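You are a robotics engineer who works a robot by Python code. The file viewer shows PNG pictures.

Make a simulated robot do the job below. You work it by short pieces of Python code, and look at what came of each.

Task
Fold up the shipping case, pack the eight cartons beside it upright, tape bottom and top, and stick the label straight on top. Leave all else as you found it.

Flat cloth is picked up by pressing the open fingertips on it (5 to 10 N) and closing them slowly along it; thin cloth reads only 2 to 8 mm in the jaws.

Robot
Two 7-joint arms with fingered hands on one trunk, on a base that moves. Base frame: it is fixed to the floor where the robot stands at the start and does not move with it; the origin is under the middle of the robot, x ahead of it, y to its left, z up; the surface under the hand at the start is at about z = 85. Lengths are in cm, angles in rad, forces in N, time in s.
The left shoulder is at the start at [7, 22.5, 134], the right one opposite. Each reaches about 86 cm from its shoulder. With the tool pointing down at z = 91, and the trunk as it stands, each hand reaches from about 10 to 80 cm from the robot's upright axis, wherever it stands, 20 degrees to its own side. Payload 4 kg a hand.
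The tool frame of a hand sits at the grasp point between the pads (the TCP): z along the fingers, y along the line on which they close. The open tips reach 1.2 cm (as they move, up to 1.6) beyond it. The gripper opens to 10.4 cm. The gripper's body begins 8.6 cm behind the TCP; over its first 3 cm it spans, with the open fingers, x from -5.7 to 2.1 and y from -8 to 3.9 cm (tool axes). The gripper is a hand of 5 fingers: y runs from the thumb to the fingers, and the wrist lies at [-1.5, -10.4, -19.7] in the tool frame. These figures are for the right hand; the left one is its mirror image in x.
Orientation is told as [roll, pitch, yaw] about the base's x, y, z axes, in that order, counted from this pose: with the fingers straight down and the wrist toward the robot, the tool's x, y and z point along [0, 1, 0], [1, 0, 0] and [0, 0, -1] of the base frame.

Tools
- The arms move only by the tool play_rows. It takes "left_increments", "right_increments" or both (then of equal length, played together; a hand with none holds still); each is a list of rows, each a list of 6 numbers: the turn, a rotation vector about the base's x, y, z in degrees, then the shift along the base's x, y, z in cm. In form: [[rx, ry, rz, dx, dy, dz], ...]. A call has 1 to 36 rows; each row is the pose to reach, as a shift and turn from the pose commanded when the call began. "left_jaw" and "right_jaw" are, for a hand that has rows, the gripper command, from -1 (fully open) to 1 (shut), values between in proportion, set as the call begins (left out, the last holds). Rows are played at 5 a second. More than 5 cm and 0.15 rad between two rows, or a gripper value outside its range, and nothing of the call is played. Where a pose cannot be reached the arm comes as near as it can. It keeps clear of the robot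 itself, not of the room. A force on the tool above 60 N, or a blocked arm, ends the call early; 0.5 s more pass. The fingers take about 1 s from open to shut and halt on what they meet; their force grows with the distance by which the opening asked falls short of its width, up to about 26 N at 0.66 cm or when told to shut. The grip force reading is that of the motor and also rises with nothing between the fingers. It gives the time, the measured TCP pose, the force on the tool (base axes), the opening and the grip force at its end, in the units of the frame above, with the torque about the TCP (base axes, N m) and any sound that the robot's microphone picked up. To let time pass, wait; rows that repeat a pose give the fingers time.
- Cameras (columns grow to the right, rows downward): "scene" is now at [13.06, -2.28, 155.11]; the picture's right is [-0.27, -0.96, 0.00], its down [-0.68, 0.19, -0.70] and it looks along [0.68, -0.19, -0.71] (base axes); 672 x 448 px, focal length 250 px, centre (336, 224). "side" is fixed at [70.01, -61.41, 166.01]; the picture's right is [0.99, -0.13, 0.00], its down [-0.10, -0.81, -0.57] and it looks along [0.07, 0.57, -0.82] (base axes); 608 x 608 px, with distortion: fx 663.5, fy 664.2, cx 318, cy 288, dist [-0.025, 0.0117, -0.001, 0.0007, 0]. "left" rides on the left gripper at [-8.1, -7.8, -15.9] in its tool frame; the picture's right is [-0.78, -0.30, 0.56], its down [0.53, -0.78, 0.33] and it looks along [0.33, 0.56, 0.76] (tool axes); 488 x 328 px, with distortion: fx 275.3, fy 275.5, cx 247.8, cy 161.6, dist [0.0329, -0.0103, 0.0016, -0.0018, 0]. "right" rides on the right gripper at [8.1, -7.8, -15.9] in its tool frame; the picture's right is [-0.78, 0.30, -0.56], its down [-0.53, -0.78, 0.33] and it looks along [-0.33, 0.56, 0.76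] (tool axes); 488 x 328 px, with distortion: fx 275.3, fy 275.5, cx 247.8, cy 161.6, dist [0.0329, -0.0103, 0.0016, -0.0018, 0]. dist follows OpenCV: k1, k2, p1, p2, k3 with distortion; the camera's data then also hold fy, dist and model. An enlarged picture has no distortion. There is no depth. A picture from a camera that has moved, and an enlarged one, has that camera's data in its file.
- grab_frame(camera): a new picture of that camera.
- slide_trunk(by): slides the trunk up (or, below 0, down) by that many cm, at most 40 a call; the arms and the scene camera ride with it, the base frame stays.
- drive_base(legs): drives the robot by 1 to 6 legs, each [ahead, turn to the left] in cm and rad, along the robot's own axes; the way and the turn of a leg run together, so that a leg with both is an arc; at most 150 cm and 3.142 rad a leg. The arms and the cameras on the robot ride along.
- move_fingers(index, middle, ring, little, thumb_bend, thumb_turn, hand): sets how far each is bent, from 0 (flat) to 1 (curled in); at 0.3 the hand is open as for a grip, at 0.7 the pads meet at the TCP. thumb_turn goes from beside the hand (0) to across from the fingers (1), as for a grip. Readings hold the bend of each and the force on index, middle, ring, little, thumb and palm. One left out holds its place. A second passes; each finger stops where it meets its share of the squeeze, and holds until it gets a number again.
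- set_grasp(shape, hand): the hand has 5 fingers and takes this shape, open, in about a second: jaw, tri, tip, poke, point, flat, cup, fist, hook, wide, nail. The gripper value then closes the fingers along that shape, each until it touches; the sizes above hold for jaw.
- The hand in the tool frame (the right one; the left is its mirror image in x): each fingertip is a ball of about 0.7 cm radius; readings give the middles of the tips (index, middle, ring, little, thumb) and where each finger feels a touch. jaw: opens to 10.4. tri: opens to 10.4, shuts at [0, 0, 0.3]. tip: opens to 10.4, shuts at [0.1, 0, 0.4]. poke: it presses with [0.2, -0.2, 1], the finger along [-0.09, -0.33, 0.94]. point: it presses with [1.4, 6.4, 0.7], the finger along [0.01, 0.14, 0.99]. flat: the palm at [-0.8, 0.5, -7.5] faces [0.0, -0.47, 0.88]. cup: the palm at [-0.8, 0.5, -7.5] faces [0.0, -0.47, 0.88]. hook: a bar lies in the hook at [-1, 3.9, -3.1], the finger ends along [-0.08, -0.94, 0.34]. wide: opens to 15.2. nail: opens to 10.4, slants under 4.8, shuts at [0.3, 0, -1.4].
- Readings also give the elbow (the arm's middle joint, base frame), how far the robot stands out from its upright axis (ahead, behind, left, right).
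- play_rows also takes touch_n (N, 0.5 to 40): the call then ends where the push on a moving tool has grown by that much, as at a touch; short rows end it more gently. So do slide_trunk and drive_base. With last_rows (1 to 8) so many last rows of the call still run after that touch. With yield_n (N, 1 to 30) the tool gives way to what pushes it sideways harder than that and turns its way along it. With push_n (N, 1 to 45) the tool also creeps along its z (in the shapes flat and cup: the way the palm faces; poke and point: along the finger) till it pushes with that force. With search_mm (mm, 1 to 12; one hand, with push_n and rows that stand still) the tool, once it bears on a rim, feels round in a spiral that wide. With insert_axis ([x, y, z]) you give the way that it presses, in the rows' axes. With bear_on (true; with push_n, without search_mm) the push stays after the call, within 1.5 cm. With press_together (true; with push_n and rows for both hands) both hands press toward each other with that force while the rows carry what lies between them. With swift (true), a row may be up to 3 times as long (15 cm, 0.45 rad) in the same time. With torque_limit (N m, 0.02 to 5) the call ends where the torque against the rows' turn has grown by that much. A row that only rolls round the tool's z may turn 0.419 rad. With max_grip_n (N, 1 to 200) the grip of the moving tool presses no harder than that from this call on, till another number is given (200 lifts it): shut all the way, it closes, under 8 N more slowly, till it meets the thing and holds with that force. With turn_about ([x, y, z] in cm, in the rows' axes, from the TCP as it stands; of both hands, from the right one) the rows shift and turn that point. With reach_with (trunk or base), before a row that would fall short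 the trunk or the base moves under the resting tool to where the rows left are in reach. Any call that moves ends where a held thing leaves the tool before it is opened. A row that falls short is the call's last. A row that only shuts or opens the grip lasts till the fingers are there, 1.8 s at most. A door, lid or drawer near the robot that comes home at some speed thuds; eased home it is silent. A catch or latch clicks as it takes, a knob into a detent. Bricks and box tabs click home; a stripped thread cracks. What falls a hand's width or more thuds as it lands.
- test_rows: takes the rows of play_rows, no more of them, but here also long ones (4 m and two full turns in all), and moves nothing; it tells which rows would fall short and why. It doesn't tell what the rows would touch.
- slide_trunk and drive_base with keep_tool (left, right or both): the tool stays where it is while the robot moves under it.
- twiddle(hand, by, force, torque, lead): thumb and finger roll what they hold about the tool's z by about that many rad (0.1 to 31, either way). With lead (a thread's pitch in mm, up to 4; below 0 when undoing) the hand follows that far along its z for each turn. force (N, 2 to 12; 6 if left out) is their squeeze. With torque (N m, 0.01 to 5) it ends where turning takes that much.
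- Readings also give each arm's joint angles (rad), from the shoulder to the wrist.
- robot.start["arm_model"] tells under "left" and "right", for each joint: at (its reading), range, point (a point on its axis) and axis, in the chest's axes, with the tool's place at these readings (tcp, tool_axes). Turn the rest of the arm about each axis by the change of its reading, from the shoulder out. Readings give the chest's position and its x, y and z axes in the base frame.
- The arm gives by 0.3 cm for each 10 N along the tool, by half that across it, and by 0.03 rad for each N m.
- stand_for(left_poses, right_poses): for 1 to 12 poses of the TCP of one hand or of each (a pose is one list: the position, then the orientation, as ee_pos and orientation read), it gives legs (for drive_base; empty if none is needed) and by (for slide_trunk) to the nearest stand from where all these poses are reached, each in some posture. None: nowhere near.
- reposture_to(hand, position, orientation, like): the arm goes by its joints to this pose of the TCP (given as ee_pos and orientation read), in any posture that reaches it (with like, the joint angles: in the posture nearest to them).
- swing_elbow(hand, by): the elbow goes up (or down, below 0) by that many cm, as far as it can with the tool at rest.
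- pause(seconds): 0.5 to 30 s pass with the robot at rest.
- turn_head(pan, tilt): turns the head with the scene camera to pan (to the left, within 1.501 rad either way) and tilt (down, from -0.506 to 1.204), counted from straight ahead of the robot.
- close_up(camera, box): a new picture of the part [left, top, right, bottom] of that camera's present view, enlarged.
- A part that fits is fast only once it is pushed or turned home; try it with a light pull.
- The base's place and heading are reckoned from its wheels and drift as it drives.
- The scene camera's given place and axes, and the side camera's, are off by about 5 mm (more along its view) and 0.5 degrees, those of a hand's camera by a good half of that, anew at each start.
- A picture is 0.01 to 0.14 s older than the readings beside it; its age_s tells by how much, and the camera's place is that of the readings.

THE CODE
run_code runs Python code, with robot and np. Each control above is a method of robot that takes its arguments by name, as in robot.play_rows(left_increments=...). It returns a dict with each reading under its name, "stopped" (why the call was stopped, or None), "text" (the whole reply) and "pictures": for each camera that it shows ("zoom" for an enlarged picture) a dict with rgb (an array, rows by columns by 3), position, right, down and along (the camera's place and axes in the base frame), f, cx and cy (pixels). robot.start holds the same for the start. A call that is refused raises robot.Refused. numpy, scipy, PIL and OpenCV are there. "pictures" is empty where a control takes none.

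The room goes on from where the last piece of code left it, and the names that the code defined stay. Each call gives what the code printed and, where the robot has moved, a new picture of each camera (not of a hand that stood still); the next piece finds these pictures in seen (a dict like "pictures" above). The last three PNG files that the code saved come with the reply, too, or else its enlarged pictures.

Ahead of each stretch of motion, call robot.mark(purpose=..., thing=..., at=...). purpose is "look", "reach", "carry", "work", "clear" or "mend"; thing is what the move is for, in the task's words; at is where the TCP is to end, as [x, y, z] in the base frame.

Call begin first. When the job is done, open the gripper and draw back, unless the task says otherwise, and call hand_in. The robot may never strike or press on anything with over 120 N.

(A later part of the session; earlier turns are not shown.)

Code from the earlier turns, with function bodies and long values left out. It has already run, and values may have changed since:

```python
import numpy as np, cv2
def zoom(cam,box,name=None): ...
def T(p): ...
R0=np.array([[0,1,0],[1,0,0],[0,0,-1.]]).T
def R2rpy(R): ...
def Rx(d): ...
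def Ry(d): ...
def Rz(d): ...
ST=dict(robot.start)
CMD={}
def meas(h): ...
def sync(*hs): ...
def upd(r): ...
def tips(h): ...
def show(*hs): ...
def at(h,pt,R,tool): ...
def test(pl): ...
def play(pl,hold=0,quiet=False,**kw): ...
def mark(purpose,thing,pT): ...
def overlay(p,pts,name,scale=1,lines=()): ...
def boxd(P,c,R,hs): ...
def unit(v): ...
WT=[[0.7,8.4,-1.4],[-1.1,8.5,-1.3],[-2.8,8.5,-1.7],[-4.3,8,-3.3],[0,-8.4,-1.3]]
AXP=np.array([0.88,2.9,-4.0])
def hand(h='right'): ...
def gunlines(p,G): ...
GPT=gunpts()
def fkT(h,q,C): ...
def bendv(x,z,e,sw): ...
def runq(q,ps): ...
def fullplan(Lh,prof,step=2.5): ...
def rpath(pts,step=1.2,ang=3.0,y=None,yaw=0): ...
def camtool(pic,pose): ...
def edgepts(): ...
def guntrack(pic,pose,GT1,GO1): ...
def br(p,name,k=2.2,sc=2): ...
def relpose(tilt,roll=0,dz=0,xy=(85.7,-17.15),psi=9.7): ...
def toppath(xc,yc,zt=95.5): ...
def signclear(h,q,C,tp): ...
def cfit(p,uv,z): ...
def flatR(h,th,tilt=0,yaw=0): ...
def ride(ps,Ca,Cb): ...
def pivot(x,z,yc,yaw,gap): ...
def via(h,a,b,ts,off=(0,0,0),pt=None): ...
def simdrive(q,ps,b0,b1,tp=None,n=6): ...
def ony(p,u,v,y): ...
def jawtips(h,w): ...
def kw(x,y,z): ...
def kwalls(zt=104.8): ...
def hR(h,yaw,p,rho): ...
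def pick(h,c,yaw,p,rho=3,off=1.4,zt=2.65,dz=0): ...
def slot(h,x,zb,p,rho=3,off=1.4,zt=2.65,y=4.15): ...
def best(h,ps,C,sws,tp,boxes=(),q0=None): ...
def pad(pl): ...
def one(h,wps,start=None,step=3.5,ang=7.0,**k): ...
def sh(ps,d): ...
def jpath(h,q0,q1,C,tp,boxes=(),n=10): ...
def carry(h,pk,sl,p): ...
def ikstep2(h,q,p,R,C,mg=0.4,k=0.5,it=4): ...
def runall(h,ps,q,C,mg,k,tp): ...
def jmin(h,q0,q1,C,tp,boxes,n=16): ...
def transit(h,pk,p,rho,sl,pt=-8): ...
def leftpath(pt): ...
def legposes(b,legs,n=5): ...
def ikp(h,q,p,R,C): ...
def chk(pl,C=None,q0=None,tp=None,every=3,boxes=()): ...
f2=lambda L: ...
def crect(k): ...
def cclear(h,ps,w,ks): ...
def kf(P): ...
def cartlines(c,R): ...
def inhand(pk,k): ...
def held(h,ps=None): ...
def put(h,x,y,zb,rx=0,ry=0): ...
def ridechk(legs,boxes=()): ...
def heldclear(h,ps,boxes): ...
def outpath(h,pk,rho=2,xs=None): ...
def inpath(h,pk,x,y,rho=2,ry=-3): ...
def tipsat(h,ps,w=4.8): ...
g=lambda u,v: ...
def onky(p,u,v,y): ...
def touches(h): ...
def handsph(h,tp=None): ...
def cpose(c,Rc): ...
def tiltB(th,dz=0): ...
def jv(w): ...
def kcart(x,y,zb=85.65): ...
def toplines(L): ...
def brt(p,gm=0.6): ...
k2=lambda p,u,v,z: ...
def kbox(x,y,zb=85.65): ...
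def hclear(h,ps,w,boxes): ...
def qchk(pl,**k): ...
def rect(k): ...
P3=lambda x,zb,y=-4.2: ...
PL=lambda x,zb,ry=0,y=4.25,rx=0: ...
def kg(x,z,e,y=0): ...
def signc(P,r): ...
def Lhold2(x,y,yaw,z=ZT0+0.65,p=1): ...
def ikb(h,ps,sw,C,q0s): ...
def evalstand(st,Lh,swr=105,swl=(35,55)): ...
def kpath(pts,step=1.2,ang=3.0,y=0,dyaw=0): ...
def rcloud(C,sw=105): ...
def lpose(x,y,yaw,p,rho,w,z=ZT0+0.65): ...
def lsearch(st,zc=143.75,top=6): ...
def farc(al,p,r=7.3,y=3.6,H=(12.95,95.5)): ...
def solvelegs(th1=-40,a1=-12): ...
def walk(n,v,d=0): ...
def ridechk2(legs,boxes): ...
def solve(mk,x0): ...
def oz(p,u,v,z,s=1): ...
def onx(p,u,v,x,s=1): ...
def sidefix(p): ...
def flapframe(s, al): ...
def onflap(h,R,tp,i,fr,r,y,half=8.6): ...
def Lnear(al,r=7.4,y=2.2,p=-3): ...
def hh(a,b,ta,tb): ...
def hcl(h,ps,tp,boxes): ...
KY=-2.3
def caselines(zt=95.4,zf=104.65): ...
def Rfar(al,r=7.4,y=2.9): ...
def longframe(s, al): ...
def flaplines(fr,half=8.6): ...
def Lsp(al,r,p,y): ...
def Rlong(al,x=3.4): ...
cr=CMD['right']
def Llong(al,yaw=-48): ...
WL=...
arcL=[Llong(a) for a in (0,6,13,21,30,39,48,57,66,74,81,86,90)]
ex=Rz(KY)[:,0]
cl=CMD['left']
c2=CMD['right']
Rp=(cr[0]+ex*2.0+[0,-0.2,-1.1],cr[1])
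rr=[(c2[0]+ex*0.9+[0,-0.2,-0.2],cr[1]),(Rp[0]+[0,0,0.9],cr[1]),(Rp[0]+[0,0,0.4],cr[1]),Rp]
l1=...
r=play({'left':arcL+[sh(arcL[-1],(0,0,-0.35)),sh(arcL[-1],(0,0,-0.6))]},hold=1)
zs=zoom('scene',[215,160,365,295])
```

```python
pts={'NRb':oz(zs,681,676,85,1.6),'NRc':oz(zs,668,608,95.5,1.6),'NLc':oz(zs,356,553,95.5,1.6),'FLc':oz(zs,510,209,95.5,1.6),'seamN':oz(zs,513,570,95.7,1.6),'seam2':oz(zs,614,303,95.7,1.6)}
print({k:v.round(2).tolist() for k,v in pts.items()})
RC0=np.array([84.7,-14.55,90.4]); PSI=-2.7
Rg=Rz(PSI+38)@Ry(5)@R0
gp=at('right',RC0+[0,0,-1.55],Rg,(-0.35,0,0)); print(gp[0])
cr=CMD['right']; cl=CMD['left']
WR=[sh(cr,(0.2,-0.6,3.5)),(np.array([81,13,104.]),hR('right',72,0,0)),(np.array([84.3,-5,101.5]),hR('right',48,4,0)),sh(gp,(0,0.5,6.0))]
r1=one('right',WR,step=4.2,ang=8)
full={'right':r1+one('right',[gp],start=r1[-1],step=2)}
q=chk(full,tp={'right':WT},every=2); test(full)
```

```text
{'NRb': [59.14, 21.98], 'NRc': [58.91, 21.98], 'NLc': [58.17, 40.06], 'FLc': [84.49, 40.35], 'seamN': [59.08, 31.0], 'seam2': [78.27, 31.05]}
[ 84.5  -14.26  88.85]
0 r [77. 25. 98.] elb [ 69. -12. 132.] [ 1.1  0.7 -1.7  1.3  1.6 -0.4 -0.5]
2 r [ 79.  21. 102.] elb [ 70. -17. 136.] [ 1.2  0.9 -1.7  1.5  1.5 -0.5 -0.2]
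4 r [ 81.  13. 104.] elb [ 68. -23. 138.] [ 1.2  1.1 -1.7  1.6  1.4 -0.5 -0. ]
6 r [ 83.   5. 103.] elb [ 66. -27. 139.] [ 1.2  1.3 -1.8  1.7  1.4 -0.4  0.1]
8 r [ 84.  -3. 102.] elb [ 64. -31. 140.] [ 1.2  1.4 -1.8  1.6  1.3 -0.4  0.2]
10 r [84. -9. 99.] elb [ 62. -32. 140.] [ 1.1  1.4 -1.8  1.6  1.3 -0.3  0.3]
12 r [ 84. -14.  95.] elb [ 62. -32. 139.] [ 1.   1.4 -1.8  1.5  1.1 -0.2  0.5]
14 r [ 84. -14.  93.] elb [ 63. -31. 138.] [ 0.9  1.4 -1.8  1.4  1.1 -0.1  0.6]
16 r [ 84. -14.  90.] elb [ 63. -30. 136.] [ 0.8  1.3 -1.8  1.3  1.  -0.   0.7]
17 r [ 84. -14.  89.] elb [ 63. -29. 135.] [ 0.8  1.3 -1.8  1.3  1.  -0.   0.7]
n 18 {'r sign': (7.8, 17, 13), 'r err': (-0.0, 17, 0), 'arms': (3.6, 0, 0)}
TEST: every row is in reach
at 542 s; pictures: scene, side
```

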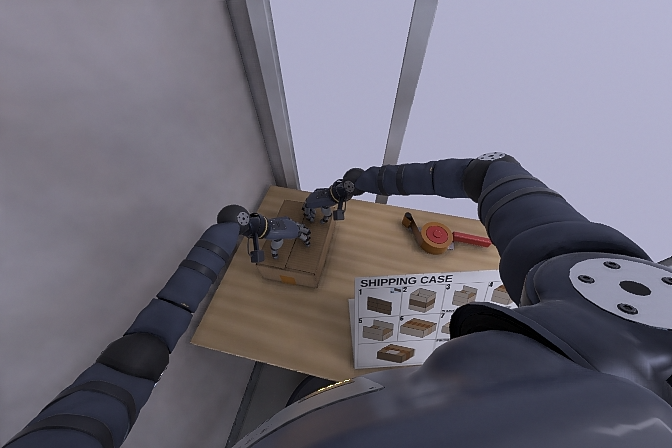

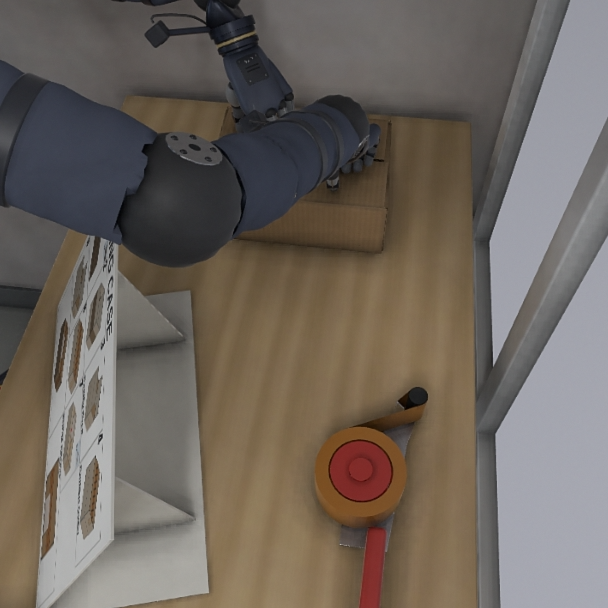

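```python
KC=np.array([71.7,31.05]); KY=0.2
Lp=(cl[0]+[0,0,-0.6],Rz(0)@cl[1])
mark('reach','tape gun',gp[0])
pl={'left':[sh(cl,(0,0,-0.3)),Lp]+[Lp]*len(r1),'right':[cr,sh(cr,(0,0,0.4))]+r1}
r=play(pl)
if not r['stopped']:
    r=upd(robot.set_grasp(shape='wide',hand='right')); print(r['stopped']); show()
print(np.array([kf(t) for t in tips('left')]).round(2)); print(tips('right').round(2))
zh=robot.grab_frame(camera='right')['pictures']['right']
Gq=Rz(PSI); overlay(brt(zh,0.8),[],'a.png',2,gunlines(RC0-[0,0,2.41],Gq))
zg=zoom('scene',[385,170,515,270]); overlay(brt(zg,0.8),tips('right'),'b.png',1.5,gunlines(RC0-[0,0,2.41],Gq))
zs=zoom('scene',[215,160,365,295]); overlay(brt(zs,0.8),[],'c.png',1.6,caselines()[:2])
```

```text
STOPPED: stopped in row 5 (right hand): the held thing left the tool; the commanded pose is now the measured one
["left joints allow a turn about the tool's z of: [0.698, -1.396]", "right joints allow a turn about the tool's z of: [0.0, -1.222]", 'stops so far: 2', 'stopped in row 5 (right hand): the held thing left the tool; the commanded pose is now the measured one']
left p [64.8  30.55 96.96] rpy [  0.  -1. -50.] F [-2.  -0.2  8. ] Tq [ 0.09  0.06 -0.02] w 8.16 ff [0.0, 3.3, 0.0, 0.1, 5.1, 0.1] elb [ 28.  41. 119.] q [ 0.68  0.09 -0.89  1.12  1.08 -1.11 -0.94]
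right p [77.09 25.28 97.48] rpy [-0. -2. 88.] F [ 0.  -0.6  0.1] Tq [0.02 0.05 0.05] w 2.87 ff [0.1, 0.0, 0.0, 0.0, 0.0, 0.0] elb [ 69. -12. 131.] q [ 1.09  0.73 -1.66  1.32  1.6  -0.44 -0.44]
[[ -4.44  -4.44  96.68]
 [ -3.15  -3.29  96.7 ]
 [ -1.58  -2.49  97.05]
 [ -0.46  -1.52  98.59]
 [-10.17   3.33  96.61]]
[[76.54 27.58 97.12]
 [78.32 27.38 97.16]
 [79.86 27.51 97.59]
 [81.55 27.54 98.79]
 [76.94 23.04 97.13]]
at 544 s; pictures: scene, right, side, a.png, b.png, c.png
```

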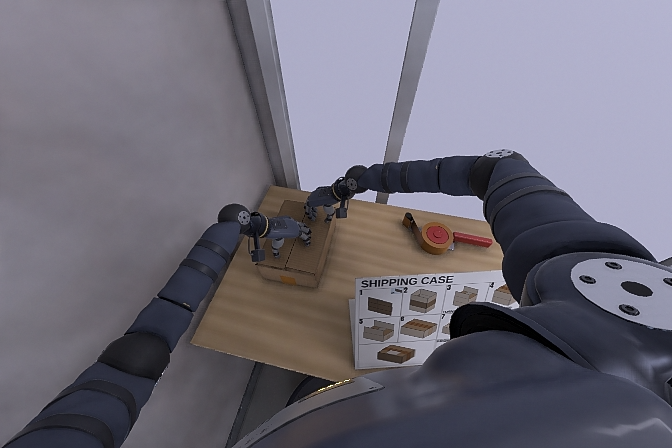

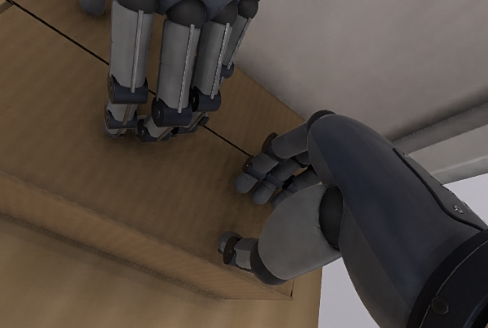

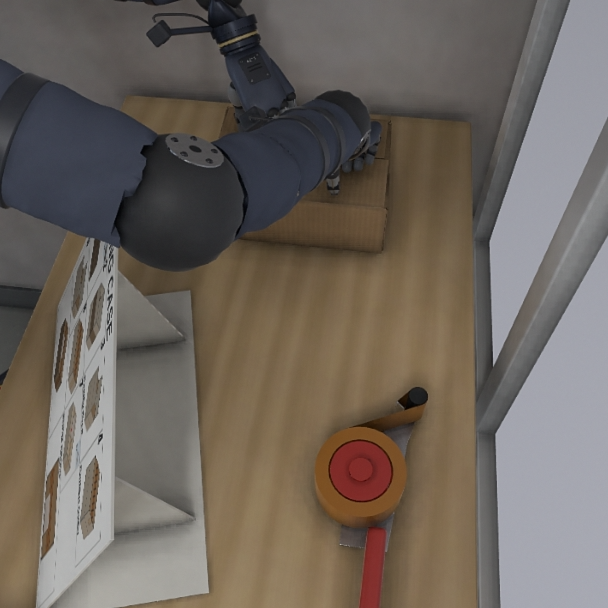

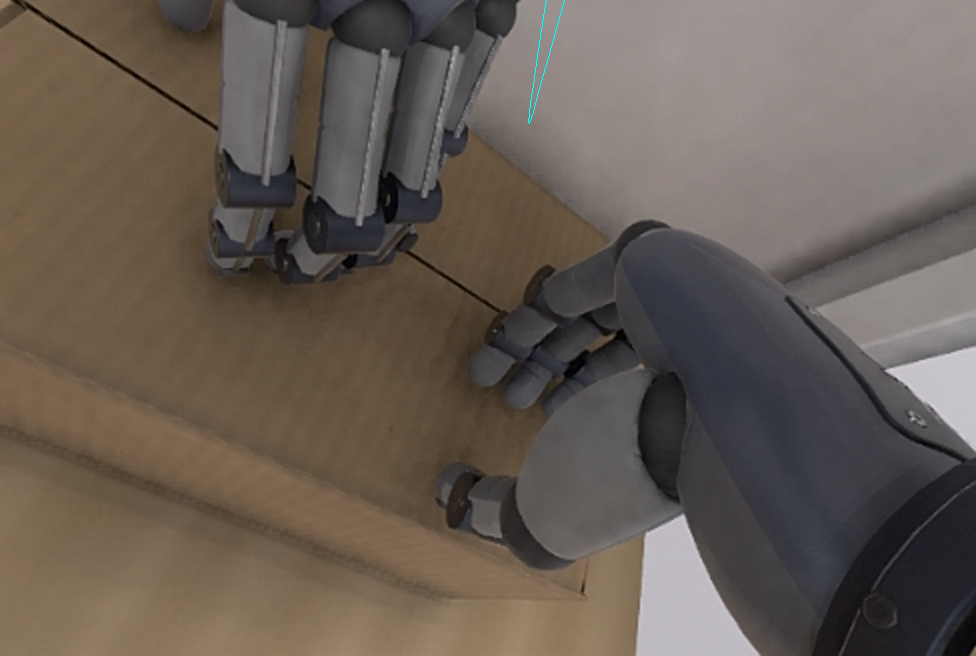

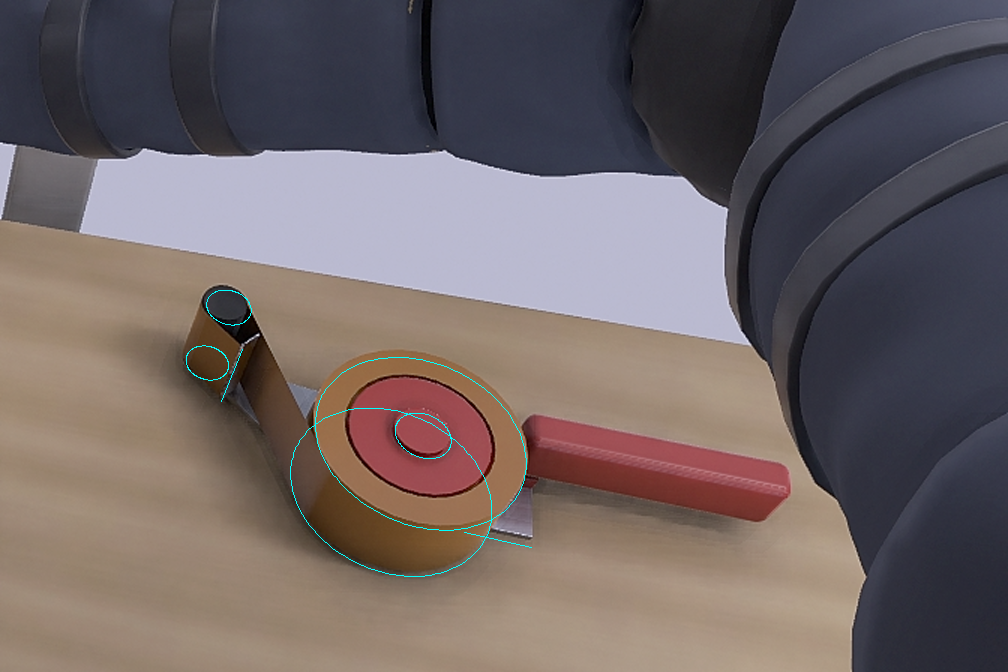

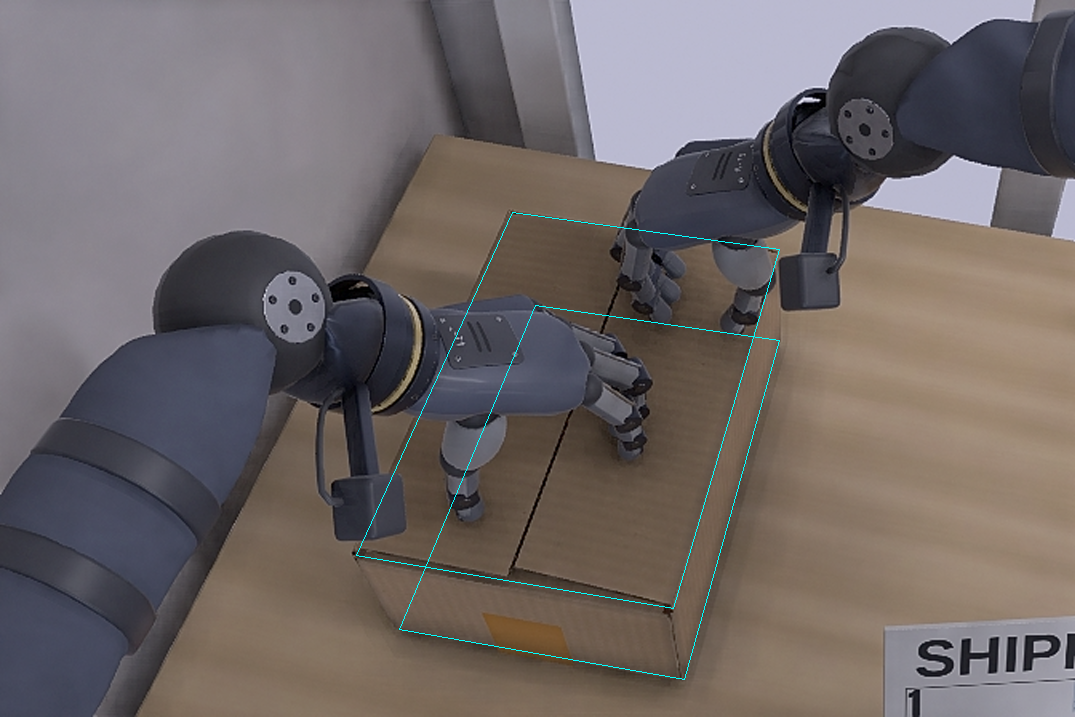

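```python
cl=CMD['left']
r1=one('right',[sh(CMD['right'],(0.3,-1.0,2.2))]+WR[1:],step=4.2,ang=8)
Lp=sh(cl,(0,0,-0.45))
r=play({'left':[Lp]*len(r1),'right':r1})
if not r['stopped']:
    r=upd(robot.set_grasp(shape='wide',hand='right')); print(r['stopped']); show()
print(np.array([kf(t) for t in tips('left')]).round(2)); print(tips('right').round(2))
zh=robot.grab_frame(camera='right')['pictures']['right']
overlay(brt(zh,0.8),[],'a.png',2,gunlines(RC0-[0,0,2.41],Gq))
zg=zoom('scene',[385,170,515,270]); overlay(brt(zg,0.8),tips('right'),'b.png',1.5,gunlines(RC0-[0,0,2.41],Gq))
```

```text
["left joints allow a turn about the tool's z of: [0.698, -1.396]", "right joints allow a turn about the tool's z of: [0.0, 0.0]", 'stops so far: 2']
left p [64.91 30.53 96.64] rpy [  0.  -1. -50.] F [-2.   0.6  9.1] Tq [0.07 0.03 0.01] w 8.05 ff [0.0, 4.7, 0.0, 0.0, 4.8, 0.1] elb [ 28.  40. 119.] q [ 0.68  0.08 -0.89  1.11  1.08 -1.1  -0.95]
right p [ 84.85 -13.86  94.96] rpy [ 0.  5. 36.] F [-0.2  0.1 -0.6] Tq [-0.03  0.    0.04] w 2.88 ff [0.0, 0.1, 0.0, 0.0, 0.1, 0.0] elb [ 62. -32. 139.] q [ 0.89  1.42 -1.75  1.47  1.23 -0.16  0.39]
None
left p [64.91 30.53 96.63] rpy [  0.  -1. -50.] F [-1.9  0.1  9.4] Tq [0.05 0.05 0.04] w 8.05 ff [0.0, 4.7, 0.1, 0.0, 4.9, 0.1] elb [ 28.  40. 119.] q [ 0.68  0.08 -0.89  1.11  1.08 -1.1  -0.95]
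right p [ 84.86 -13.85  94.97] rpy [ 0.  5. 36.] F [ 0.5 -0.3 -0.3] Tq [0. 0. 0.] w 14.92 ff [0.1, 0.0, 0.0, 0.0, 0.1, 0.0] elb [ 62. -32. 139.] q [ 0.89  1.42 -1.75  1.47  1.23 -0.16  0.39]
[[ -4.12  -4.6   96.39]
 [ -3.13  -3.31  96.24]
 [ -1.47  -2.51  96.73]
 [ -0.36  -1.54  98.27]
 [-10.05   3.4   96.2 ]]
[[ 91.17  -8.5   95.75]
 [ 92.28 -10.07  95.48]
 [ 92.88 -11.47  95.57]
 [ 93.85 -13.13  97.82]
 [ 78.19 -18.62  97.11]]
at 548 s; pictures: scene, right, left, side, a.png, b.png
```

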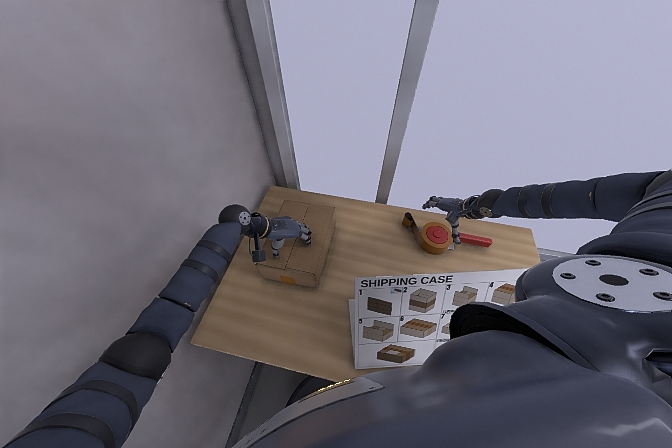

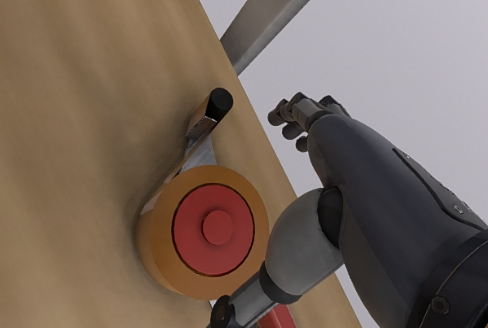

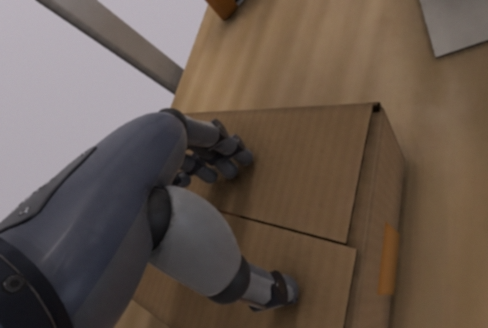

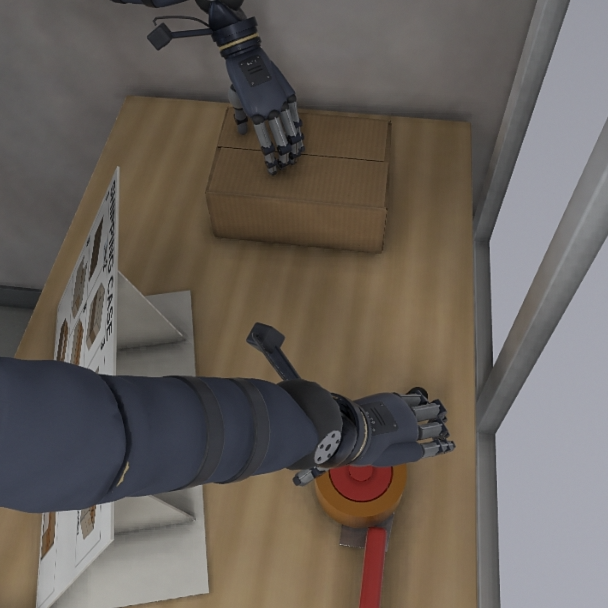

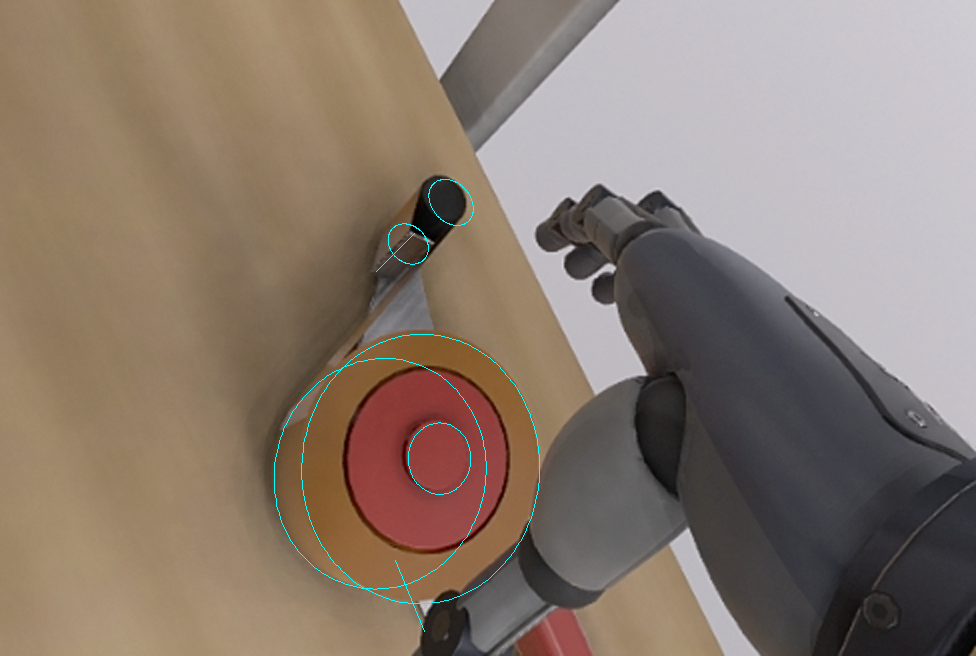

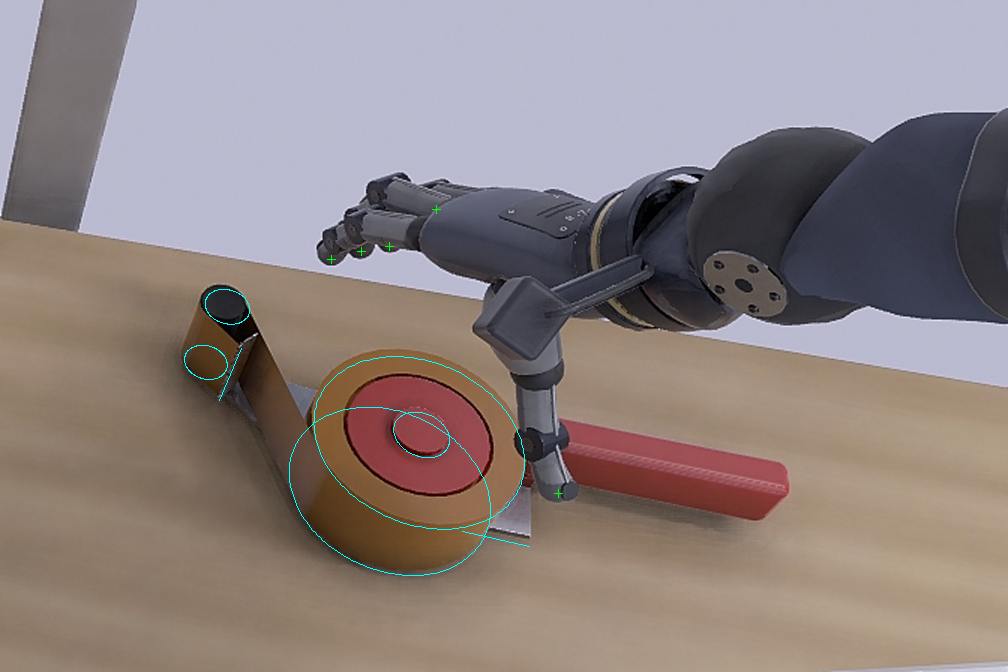

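```python
g2_=sh(gp,(-0.3,0.05,-0.05))
r=play({'right':one('right',[g2_],step=2.2)},hold=1)
if not r['stopped']:
    r=play({'right':[g2_]*2},right_jaw=1,max_grip_n=200); hand()
    mark('carry','tape gun',(79.8,28.6,100))
    r=upd(robot.move_fingers(ring=0.55,hand='right')); show('right'); hand()
zh=robot.grab_frame(camera='right')['pictures']['right']
overlay(brt(zh,0.8),[],'a.png',2,gunlines(RC0-[0,0,2.41],Gq))
```

```text
["right joints allow a turn about the tool's z of: [0.0, 0.0]", 'stops so far: 2']
right p [ 84.53 -14.13  88.84] rpy [ 0.  5. 36.] F [-0.1 -0.2 -0.4] Tq [-0.02 -0.01 -0.01] w 15.17 ff [0.0, 0.0, 0.0, 0.0, 0.1, 0.1] elb [ 64. -29. 135.] q [ 0.78  1.28 -1.78  1.28  1.13 -0.02  0.53]
["right joints allow a turn about the tool's z of: [0.0, 0.0]", 'stops so far: 2']
right p [ 84.34 -14.26  89.19] rpy [ 0.  5. 35.] F [-0.9 -0.4  5.2] Tq [-0.14  0.2   0.05] w 9.9 ff [18.1, 9.2, 3.1, 0.0, 33.1, 0.0] elb [ 64. -29. 136.] q [ 0.79  1.28 -1.79  1.29  1.13 -0.03  0.53]
tips [[0.57, 6.0, 0.24], [-1.08, 5.74, 0.43], [-2.76, 5.35, 0.03], [-4.31, 5.36, -1.7], [0.13, -6.12, 0.04]]
bend [0.3, 0.31, 0.34, 0.35, 0.37, 0.97] ff [18.1, 9.2, 3.1, 0.0, 33.1, 0.0] grip 25.8
['right_touch: [[0.6, 5.1, -1.64], [-0.97, 5.3, 0.36], [-2.46, 4.95, 0.16], -, [0.16, -5.42, -0.84]]']
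right p [ 84.35 -14.25  89.21] rpy [ 0.  5. 35.] F [-1.4 -1.8  5.1] Tq [-0.07  0.17  0.03] w 10.64 ff [18.1, 8.2, 6.1, 0.1, 34.8, 0.0] elb [ 64. -29. 136.] q [ 0.8   1.28 -1.79  1.29  1.13 -0.03  0.53]
tips [[0.57, 6.0, 0.24], [-1.08, 5.74, 0.43], [-2.99, 5.16, 0.04], [-4.31, 5.36, -1.7], [0.13, -6.12, 0.04]]
bend [0.3, 0.31, 0.36, 0.35, 0.37, 0.97] ff [18.1, 8.2, 6.1, 0.1, 34.8, 0.0] grip 33.7
['right_touch: [[0.64, 5.0, -1.64], [-0.96, 5.28, 0.39], [-2.61, 4.9, 0.07], -, [0.14, -5.38, -0.8]]']
at 553 s; pictures: scene, right, side, a.png
```

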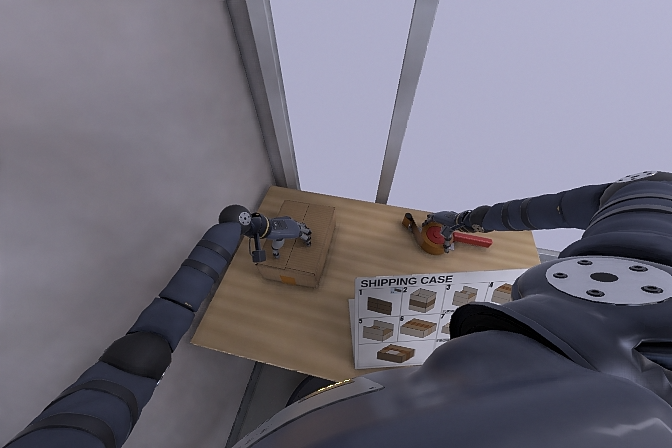

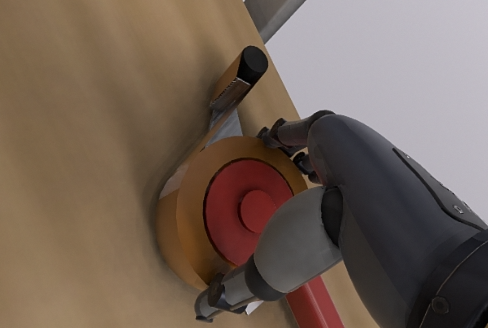

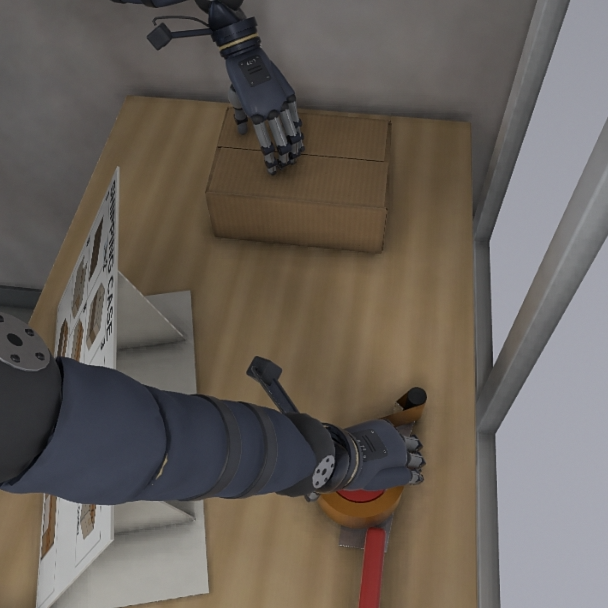

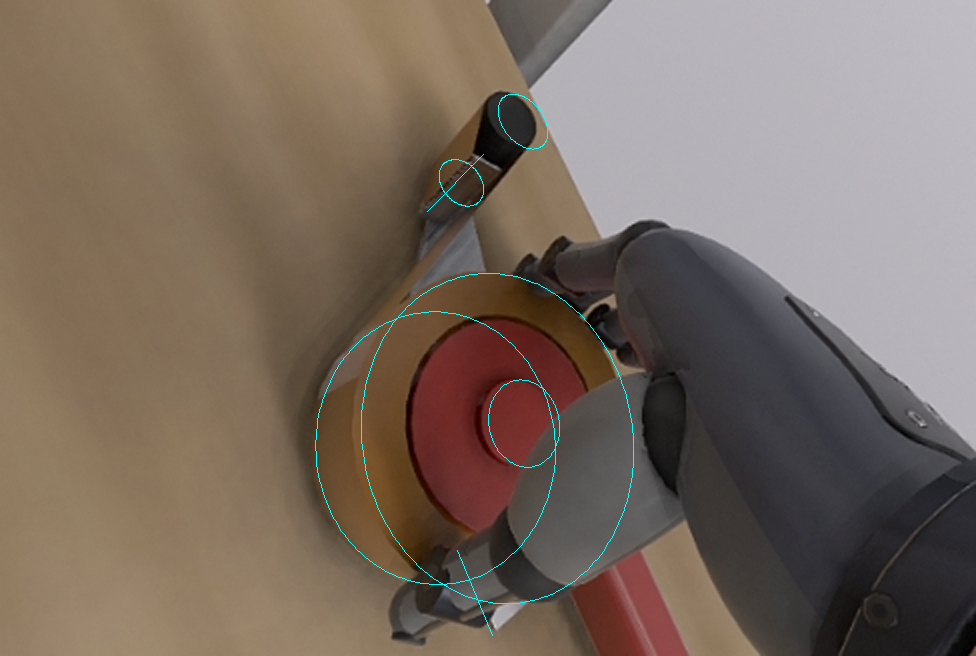

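```python
m=meas('right'); c0=CMD['right']
Gp=m[1].T@(np.array([84.6,-14.45,88.0])-m[0]); Gr=m[1].T@Rz(-2.0)
def gcar(p,psi): R=Rz(psi)@Gr.T; return np.array(p,float)-R@Gp,R
def gpts(ps): return (GPT@Gr.T+Gp)@ps[1].T+ps[0]
tg=gcar(kw(8.2,-2.9,98.7),KY); print(tg[0])
W=[sh(c0,(0,0,3.5)),gcar((84,-9,97),-2),gcar((81.8,8,102),-1),gcar((80.2,22,102.2),0),sh(tg,(0,0,1.3))]
r1=one('right',W,step=4.0,ang=7)
TPg=np.array(ST['right_fingertips'])
q=chk({'right':r1+[tg]},tp={'right':TPg},every=2); test({'right':r1+[tg]})
CB=(kw(0,0,90.35),(13.3,9.2,5.35),KY)
print([round(float(boxd(gpts(x),np.array(CB[0]),Rz(KY),np.array(CB[1])).min()),1) for x in r1])
print(hh(meas('left'),tg,np.array(ST['left_fingertips']),np.array(WT)))
```

```text
[79.65 28.37 99.91]
0 r [ 84. -14.  91.] elb [ 63. -31. 136.] [ 0.7  1.3 -1.7  1.4  1.1 -0.1  0.6]
2 r [ 84. -10.  97.] elb [ 62. -32. 139.] [ 0.8  1.4 -1.6  1.6  1.  -0.3  0.6]
4 r [ 83.  -4. 101.] elb [ 63. -31. 139.] [ 0.8  1.4 -1.5  1.7  0.9 -0.5  0.8]
6 r [ 82.   4. 103.] elb [ 65. -28. 137.] [ 0.9  1.3 -1.4  1.8  0.8 -0.7  0.9]
8 r [ 81.  11. 103.] elb [ 67. -23. 134.] [ 1.   1.1 -1.4  1.8  0.7 -0.9  0.9]
10 r [ 80.  19. 103.] elb [ 68. -17. 132.] [ 1.   0.9 -1.4  1.6  0.7 -1.   1. ]
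12 r [ 80.  27. 102.] elb [ 69. -10. 130.] [ 1.   0.7 -1.4  1.5  0.7 -1.   1. ]
14 r [ 80.  28. 100.] elb [ 68.  -8. 129.] [ 1.   0.6 -1.4  1.4  0.7 -1.   1. ]
n 15 {'r sign': (8.3, 0, 14), 'r err': (-0.0, 14, 0), 'arms': (3.3, 13, 0)}
TEST: every row is in reach
[25.5, 24.8, 21.8, 18.6, 15.1, 11.6, 8.2, 5.4, 4.1, 3.9, 3.7, 3.6, 2.4, 1.5]
(3.4, (np.int64(18), np.int64(13)))
at 553 s; pictures: scene, side
```

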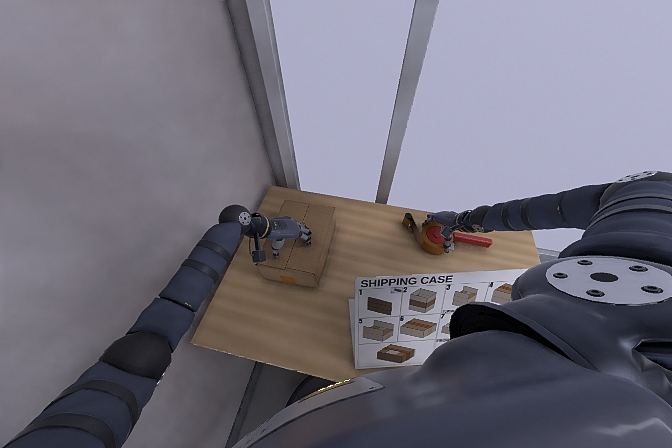

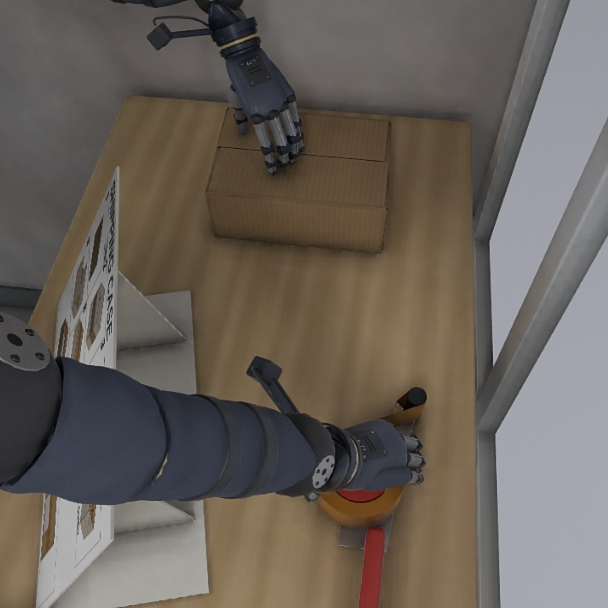

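```python
r=play({'right':r1},hold=1); hand(); show('left')
print([l for l in r['text'].split('\n') if 'mean' in l or 'sound' in l])
m=meas('right'); zh=robot.grab_frame(camera='right')['pictures']['right']
overlay(brt(zh,0.8),[],'a.png',2,gunlines(m[0]+m[1]@Gp,m[1]@Gr)+caselines()[1:2])
zs=zoom('scene',[235,160,385,295]); overlay(brt(zs,0.8),[],'b.png',1.6,gunlines(m[0]+m[1]@Gp,m[1]@Gr))
```

```text
["right joints allow a turn about the tool's z of: [1.745, -1.571]", 'stops so far: 2']
right p [ 79.91  28.19 101.07] rpy [ 1.  5. 38.] F [ 0.2 -0.6 -4.8] Tq [0.04 0.01 0.01] w 10.63 ff [17.2, 8.2, 5.8, 0.1, 29.5, 0.0] elb [ 69.  -8. 131.] q [ 1.11  0.61 -1.55  1.39  0.73 -0.92  1.05]
tips [[0.57, 6.07, 0.15], [-1.08, 5.74, 0.43], [-2.99, 5.16, 0.04], [-4.31, 5.36, -1.7], [0.17, -5.99, 0.1]]
bend [0.29, 0.31, 0.36, 0.35, 0.37, 0.97] ff [17.2, 8.2, 5.8, 0.1, 29.5, 0.0] grip 30.3
['right_touch: [[0.6, 5.09, -1.73], [-1.0, 5.32, 0.53], [-2.61, 4.87, 0.13], -, [0.11, -5.45, -0.62]]']
left p [64.94 30.54 96.62] rpy [  0.  -1. -50.] F [-2.   2.   9.2] Tq [ 0.04 -0.02  0.04] w 8.04 ff [0.0, 5.1, 0.0, 0.0, 4.1, 0.0] elb [ 28.  41. 119.] q [ 0.68  0.08 -0.89  1.1   1.08 -1.1  -0.95]
[]
at 556 s; pictures: scene, right, side, a.png, b.png
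```

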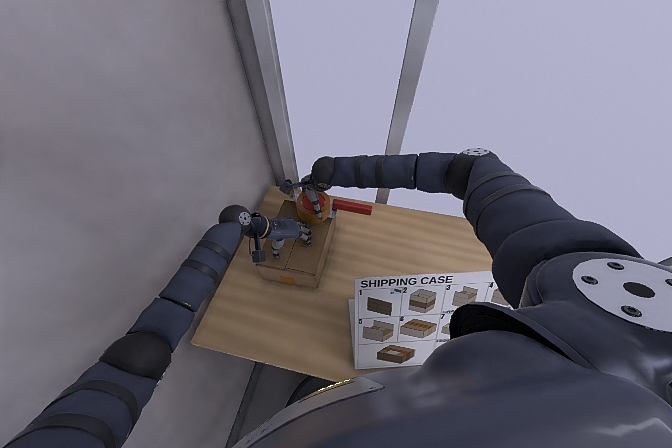

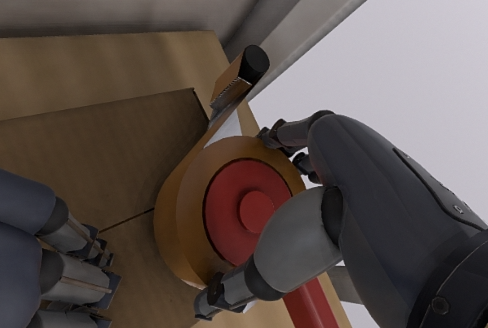

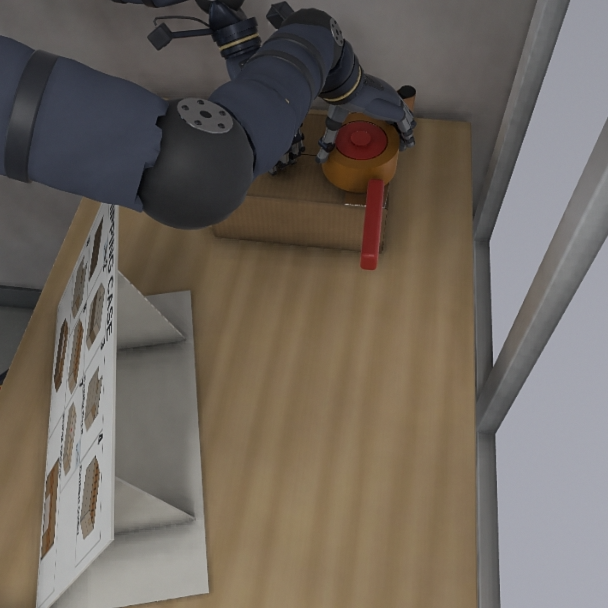

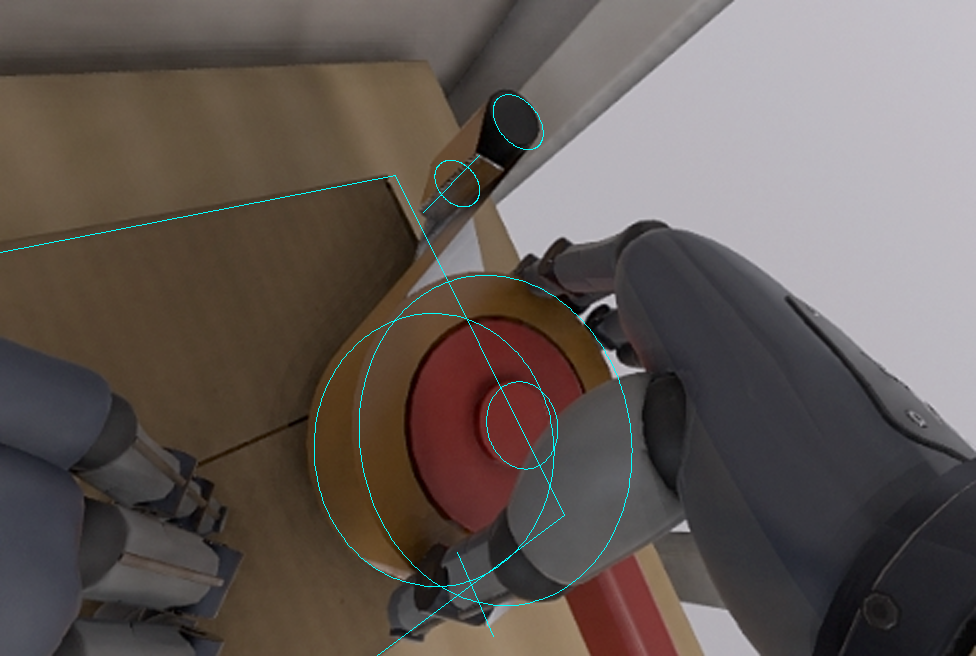

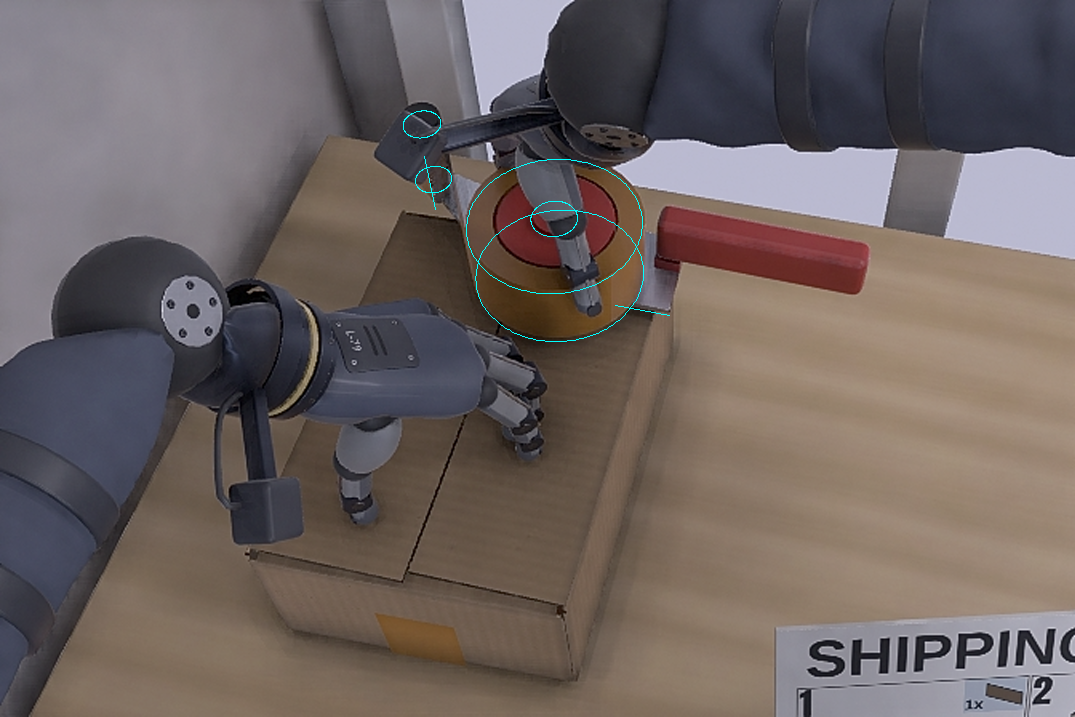

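```python
c0=CMD['right']
r=play({'right':[sh(c0,(-0.1,0,-0.6)),sh(c0,(-0.2,0.05,-1.1)),sh(c0,(-0.2,0.05,-1.35))]},hold=1); show('left')
m=meas('right'); GC=m[0]+m[1]@Gp; Gw0=m[1]@Gr; print('gun',GC.round(2),Gw0.round(3))
ft=unit(np.array([0.965,0.18,0.19])); ut=np.array([0,-0.36,-0.93]); ut=unit(ut-ft*(ut@ft)); GTS=np.array([np.cross(ft,ut),ft,ut]).T
def seat(db,dz,f=-9.3):
    G=Rz(PSI)@Rx(2.5); return at('right',GC*[1,1,0]+[0,0,98.65]+Rz(PSI)@np.array([2.68,f,0])+G@np.array([db,0,dz]),G@GTS.T,AXP)
PSI=float(np.degrees(np.arctan2(Gw0[1,0],Gw0[0,0]))); print(PSI,seat(2.5,5.5)[0],np.degrees(R2rpy(seat(2.5,5.5)[1])))
p,R=CMD['right']
W=[(p+[0.3,-0.8,3.4],R),(np.array([81.3,22.5,105.3]),Rz(15)@Ry(13)@R0),seat(2.5,5.5)]
r2=one('right',W,step=3,ang=7); q=chk({'right':r2+[seat(3.1,2.0),seat(3.0,-0.4),seat(0.35,-0.6)]},tp={'right':np.array(WT)},every=3)
for p_,R_ in r2: print((np.array(WT)@R_.T+p_)[[0,1,4]].round(1).tolist())
```

```text
["right joints allow a turn about the tool's z of: [1.745, -0.524]", 'stops so far: 2']
right p [79.64 28.43 99.73] rpy [ 0.  5. 38.] F [ 0.6  0.8 -2.3] Tq [-0.09  0.04  0.04] w 10.6 ff [17.2, 8.3, 6.3, 0.0, 30.3, 0.0] elb [ 69.  -7. 131.] q [ 1.11  0.59 -1.58  1.36  0.72 -0.9   1.07]
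left p [64.94 30.55 96.62] rpy [  0.  -1. -50.] F [-1.   0.5  9.4] Tq [0.06 0.02 0.02] w 8.05 ff [0.0, 4.5, 0.1, 0.0, 5.0, 0.1] elb [ 28.  40. 119.] q [ 0.68  0.08 -0.89  1.11  1.08 -1.1  -0.95]
gun [79.9  28.24 98.52] [[ 1. -0. -0.]
 [ 0.  1. -0.]
 [ 0.  0.  1.]]
0.22927344209229 [ 81.08  18.22 101.2 ] [17.36 18.6  12.05]
0 r [ 80.  28. 101.] elb [ 70.  -8. 132.] [ 1.1  0.6 -1.6  1.4  0.7 -0.9  1.1]
3 r [ 81.  25. 105.] elb [ 70.  -9. 134.] [ 1.2  0.7 -1.5  1.5  0.8 -1.1  1.2]
6 r [ 81.  20. 104.] elb [ 70. -14. 133.] [ 1.1  0.8 -1.5  1.5  0.9 -1.1  1.3]
9 r [82. 18. 98.] elb [ 68. -16. 131.] [ 1.   0.8 -1.4  1.4  1.  -0.8  1.3]
11 r [79. 18. 95.] elb [ 68. -16. 129.] [ 0.9  0.8 -1.5  1.4  0.9 -0.8  1.4]
n 12 {'r sign': (12.9, 11, 10), 'r err': (-0.0, 11, 0), 'arms': (3.9, 0, 0)}
[[85.9, 33.9, 102.1], [87.0, 32.5, 102.0], [73.0, 23.1, 103.5]]
[[86.3, 33.0, 104.1], [87.4, 31.6, 104.0], [73.2, 22.5, 105.6]]
[[87.3, 31.1, 104.6], [88.3, 29.6, 104.5], [73.3, 22.1, 106.7]]
[[88.3, 28.9, 104.9], [89.1, 27.3, 104.8], [73.5, 21.5, 107.7]]
[[89.1, 26.6, 104.9], [89.7, 24.9, 104.8], [73.7, 20.8, 108.3]]
[[89.4, 24.5, 104.5], [89.9, 22.8, 104.3], [73.7, 19.8, 108.4]]
[[89.4, 22.8, 103.3], [89.8, 21.1, 102.9], [73.8, 18.4, 107.6]]
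[[89.4, 21.1, 101.2], [89.7, 19.4, 100.6], [73.8, 17.0, 106.0]]
[[89.3, 20.2, 100.0], [89.5, 18.6, 99.4], [73.8, 16.3, 105.1]]
at 557 s; pictures: scene, right, side
```

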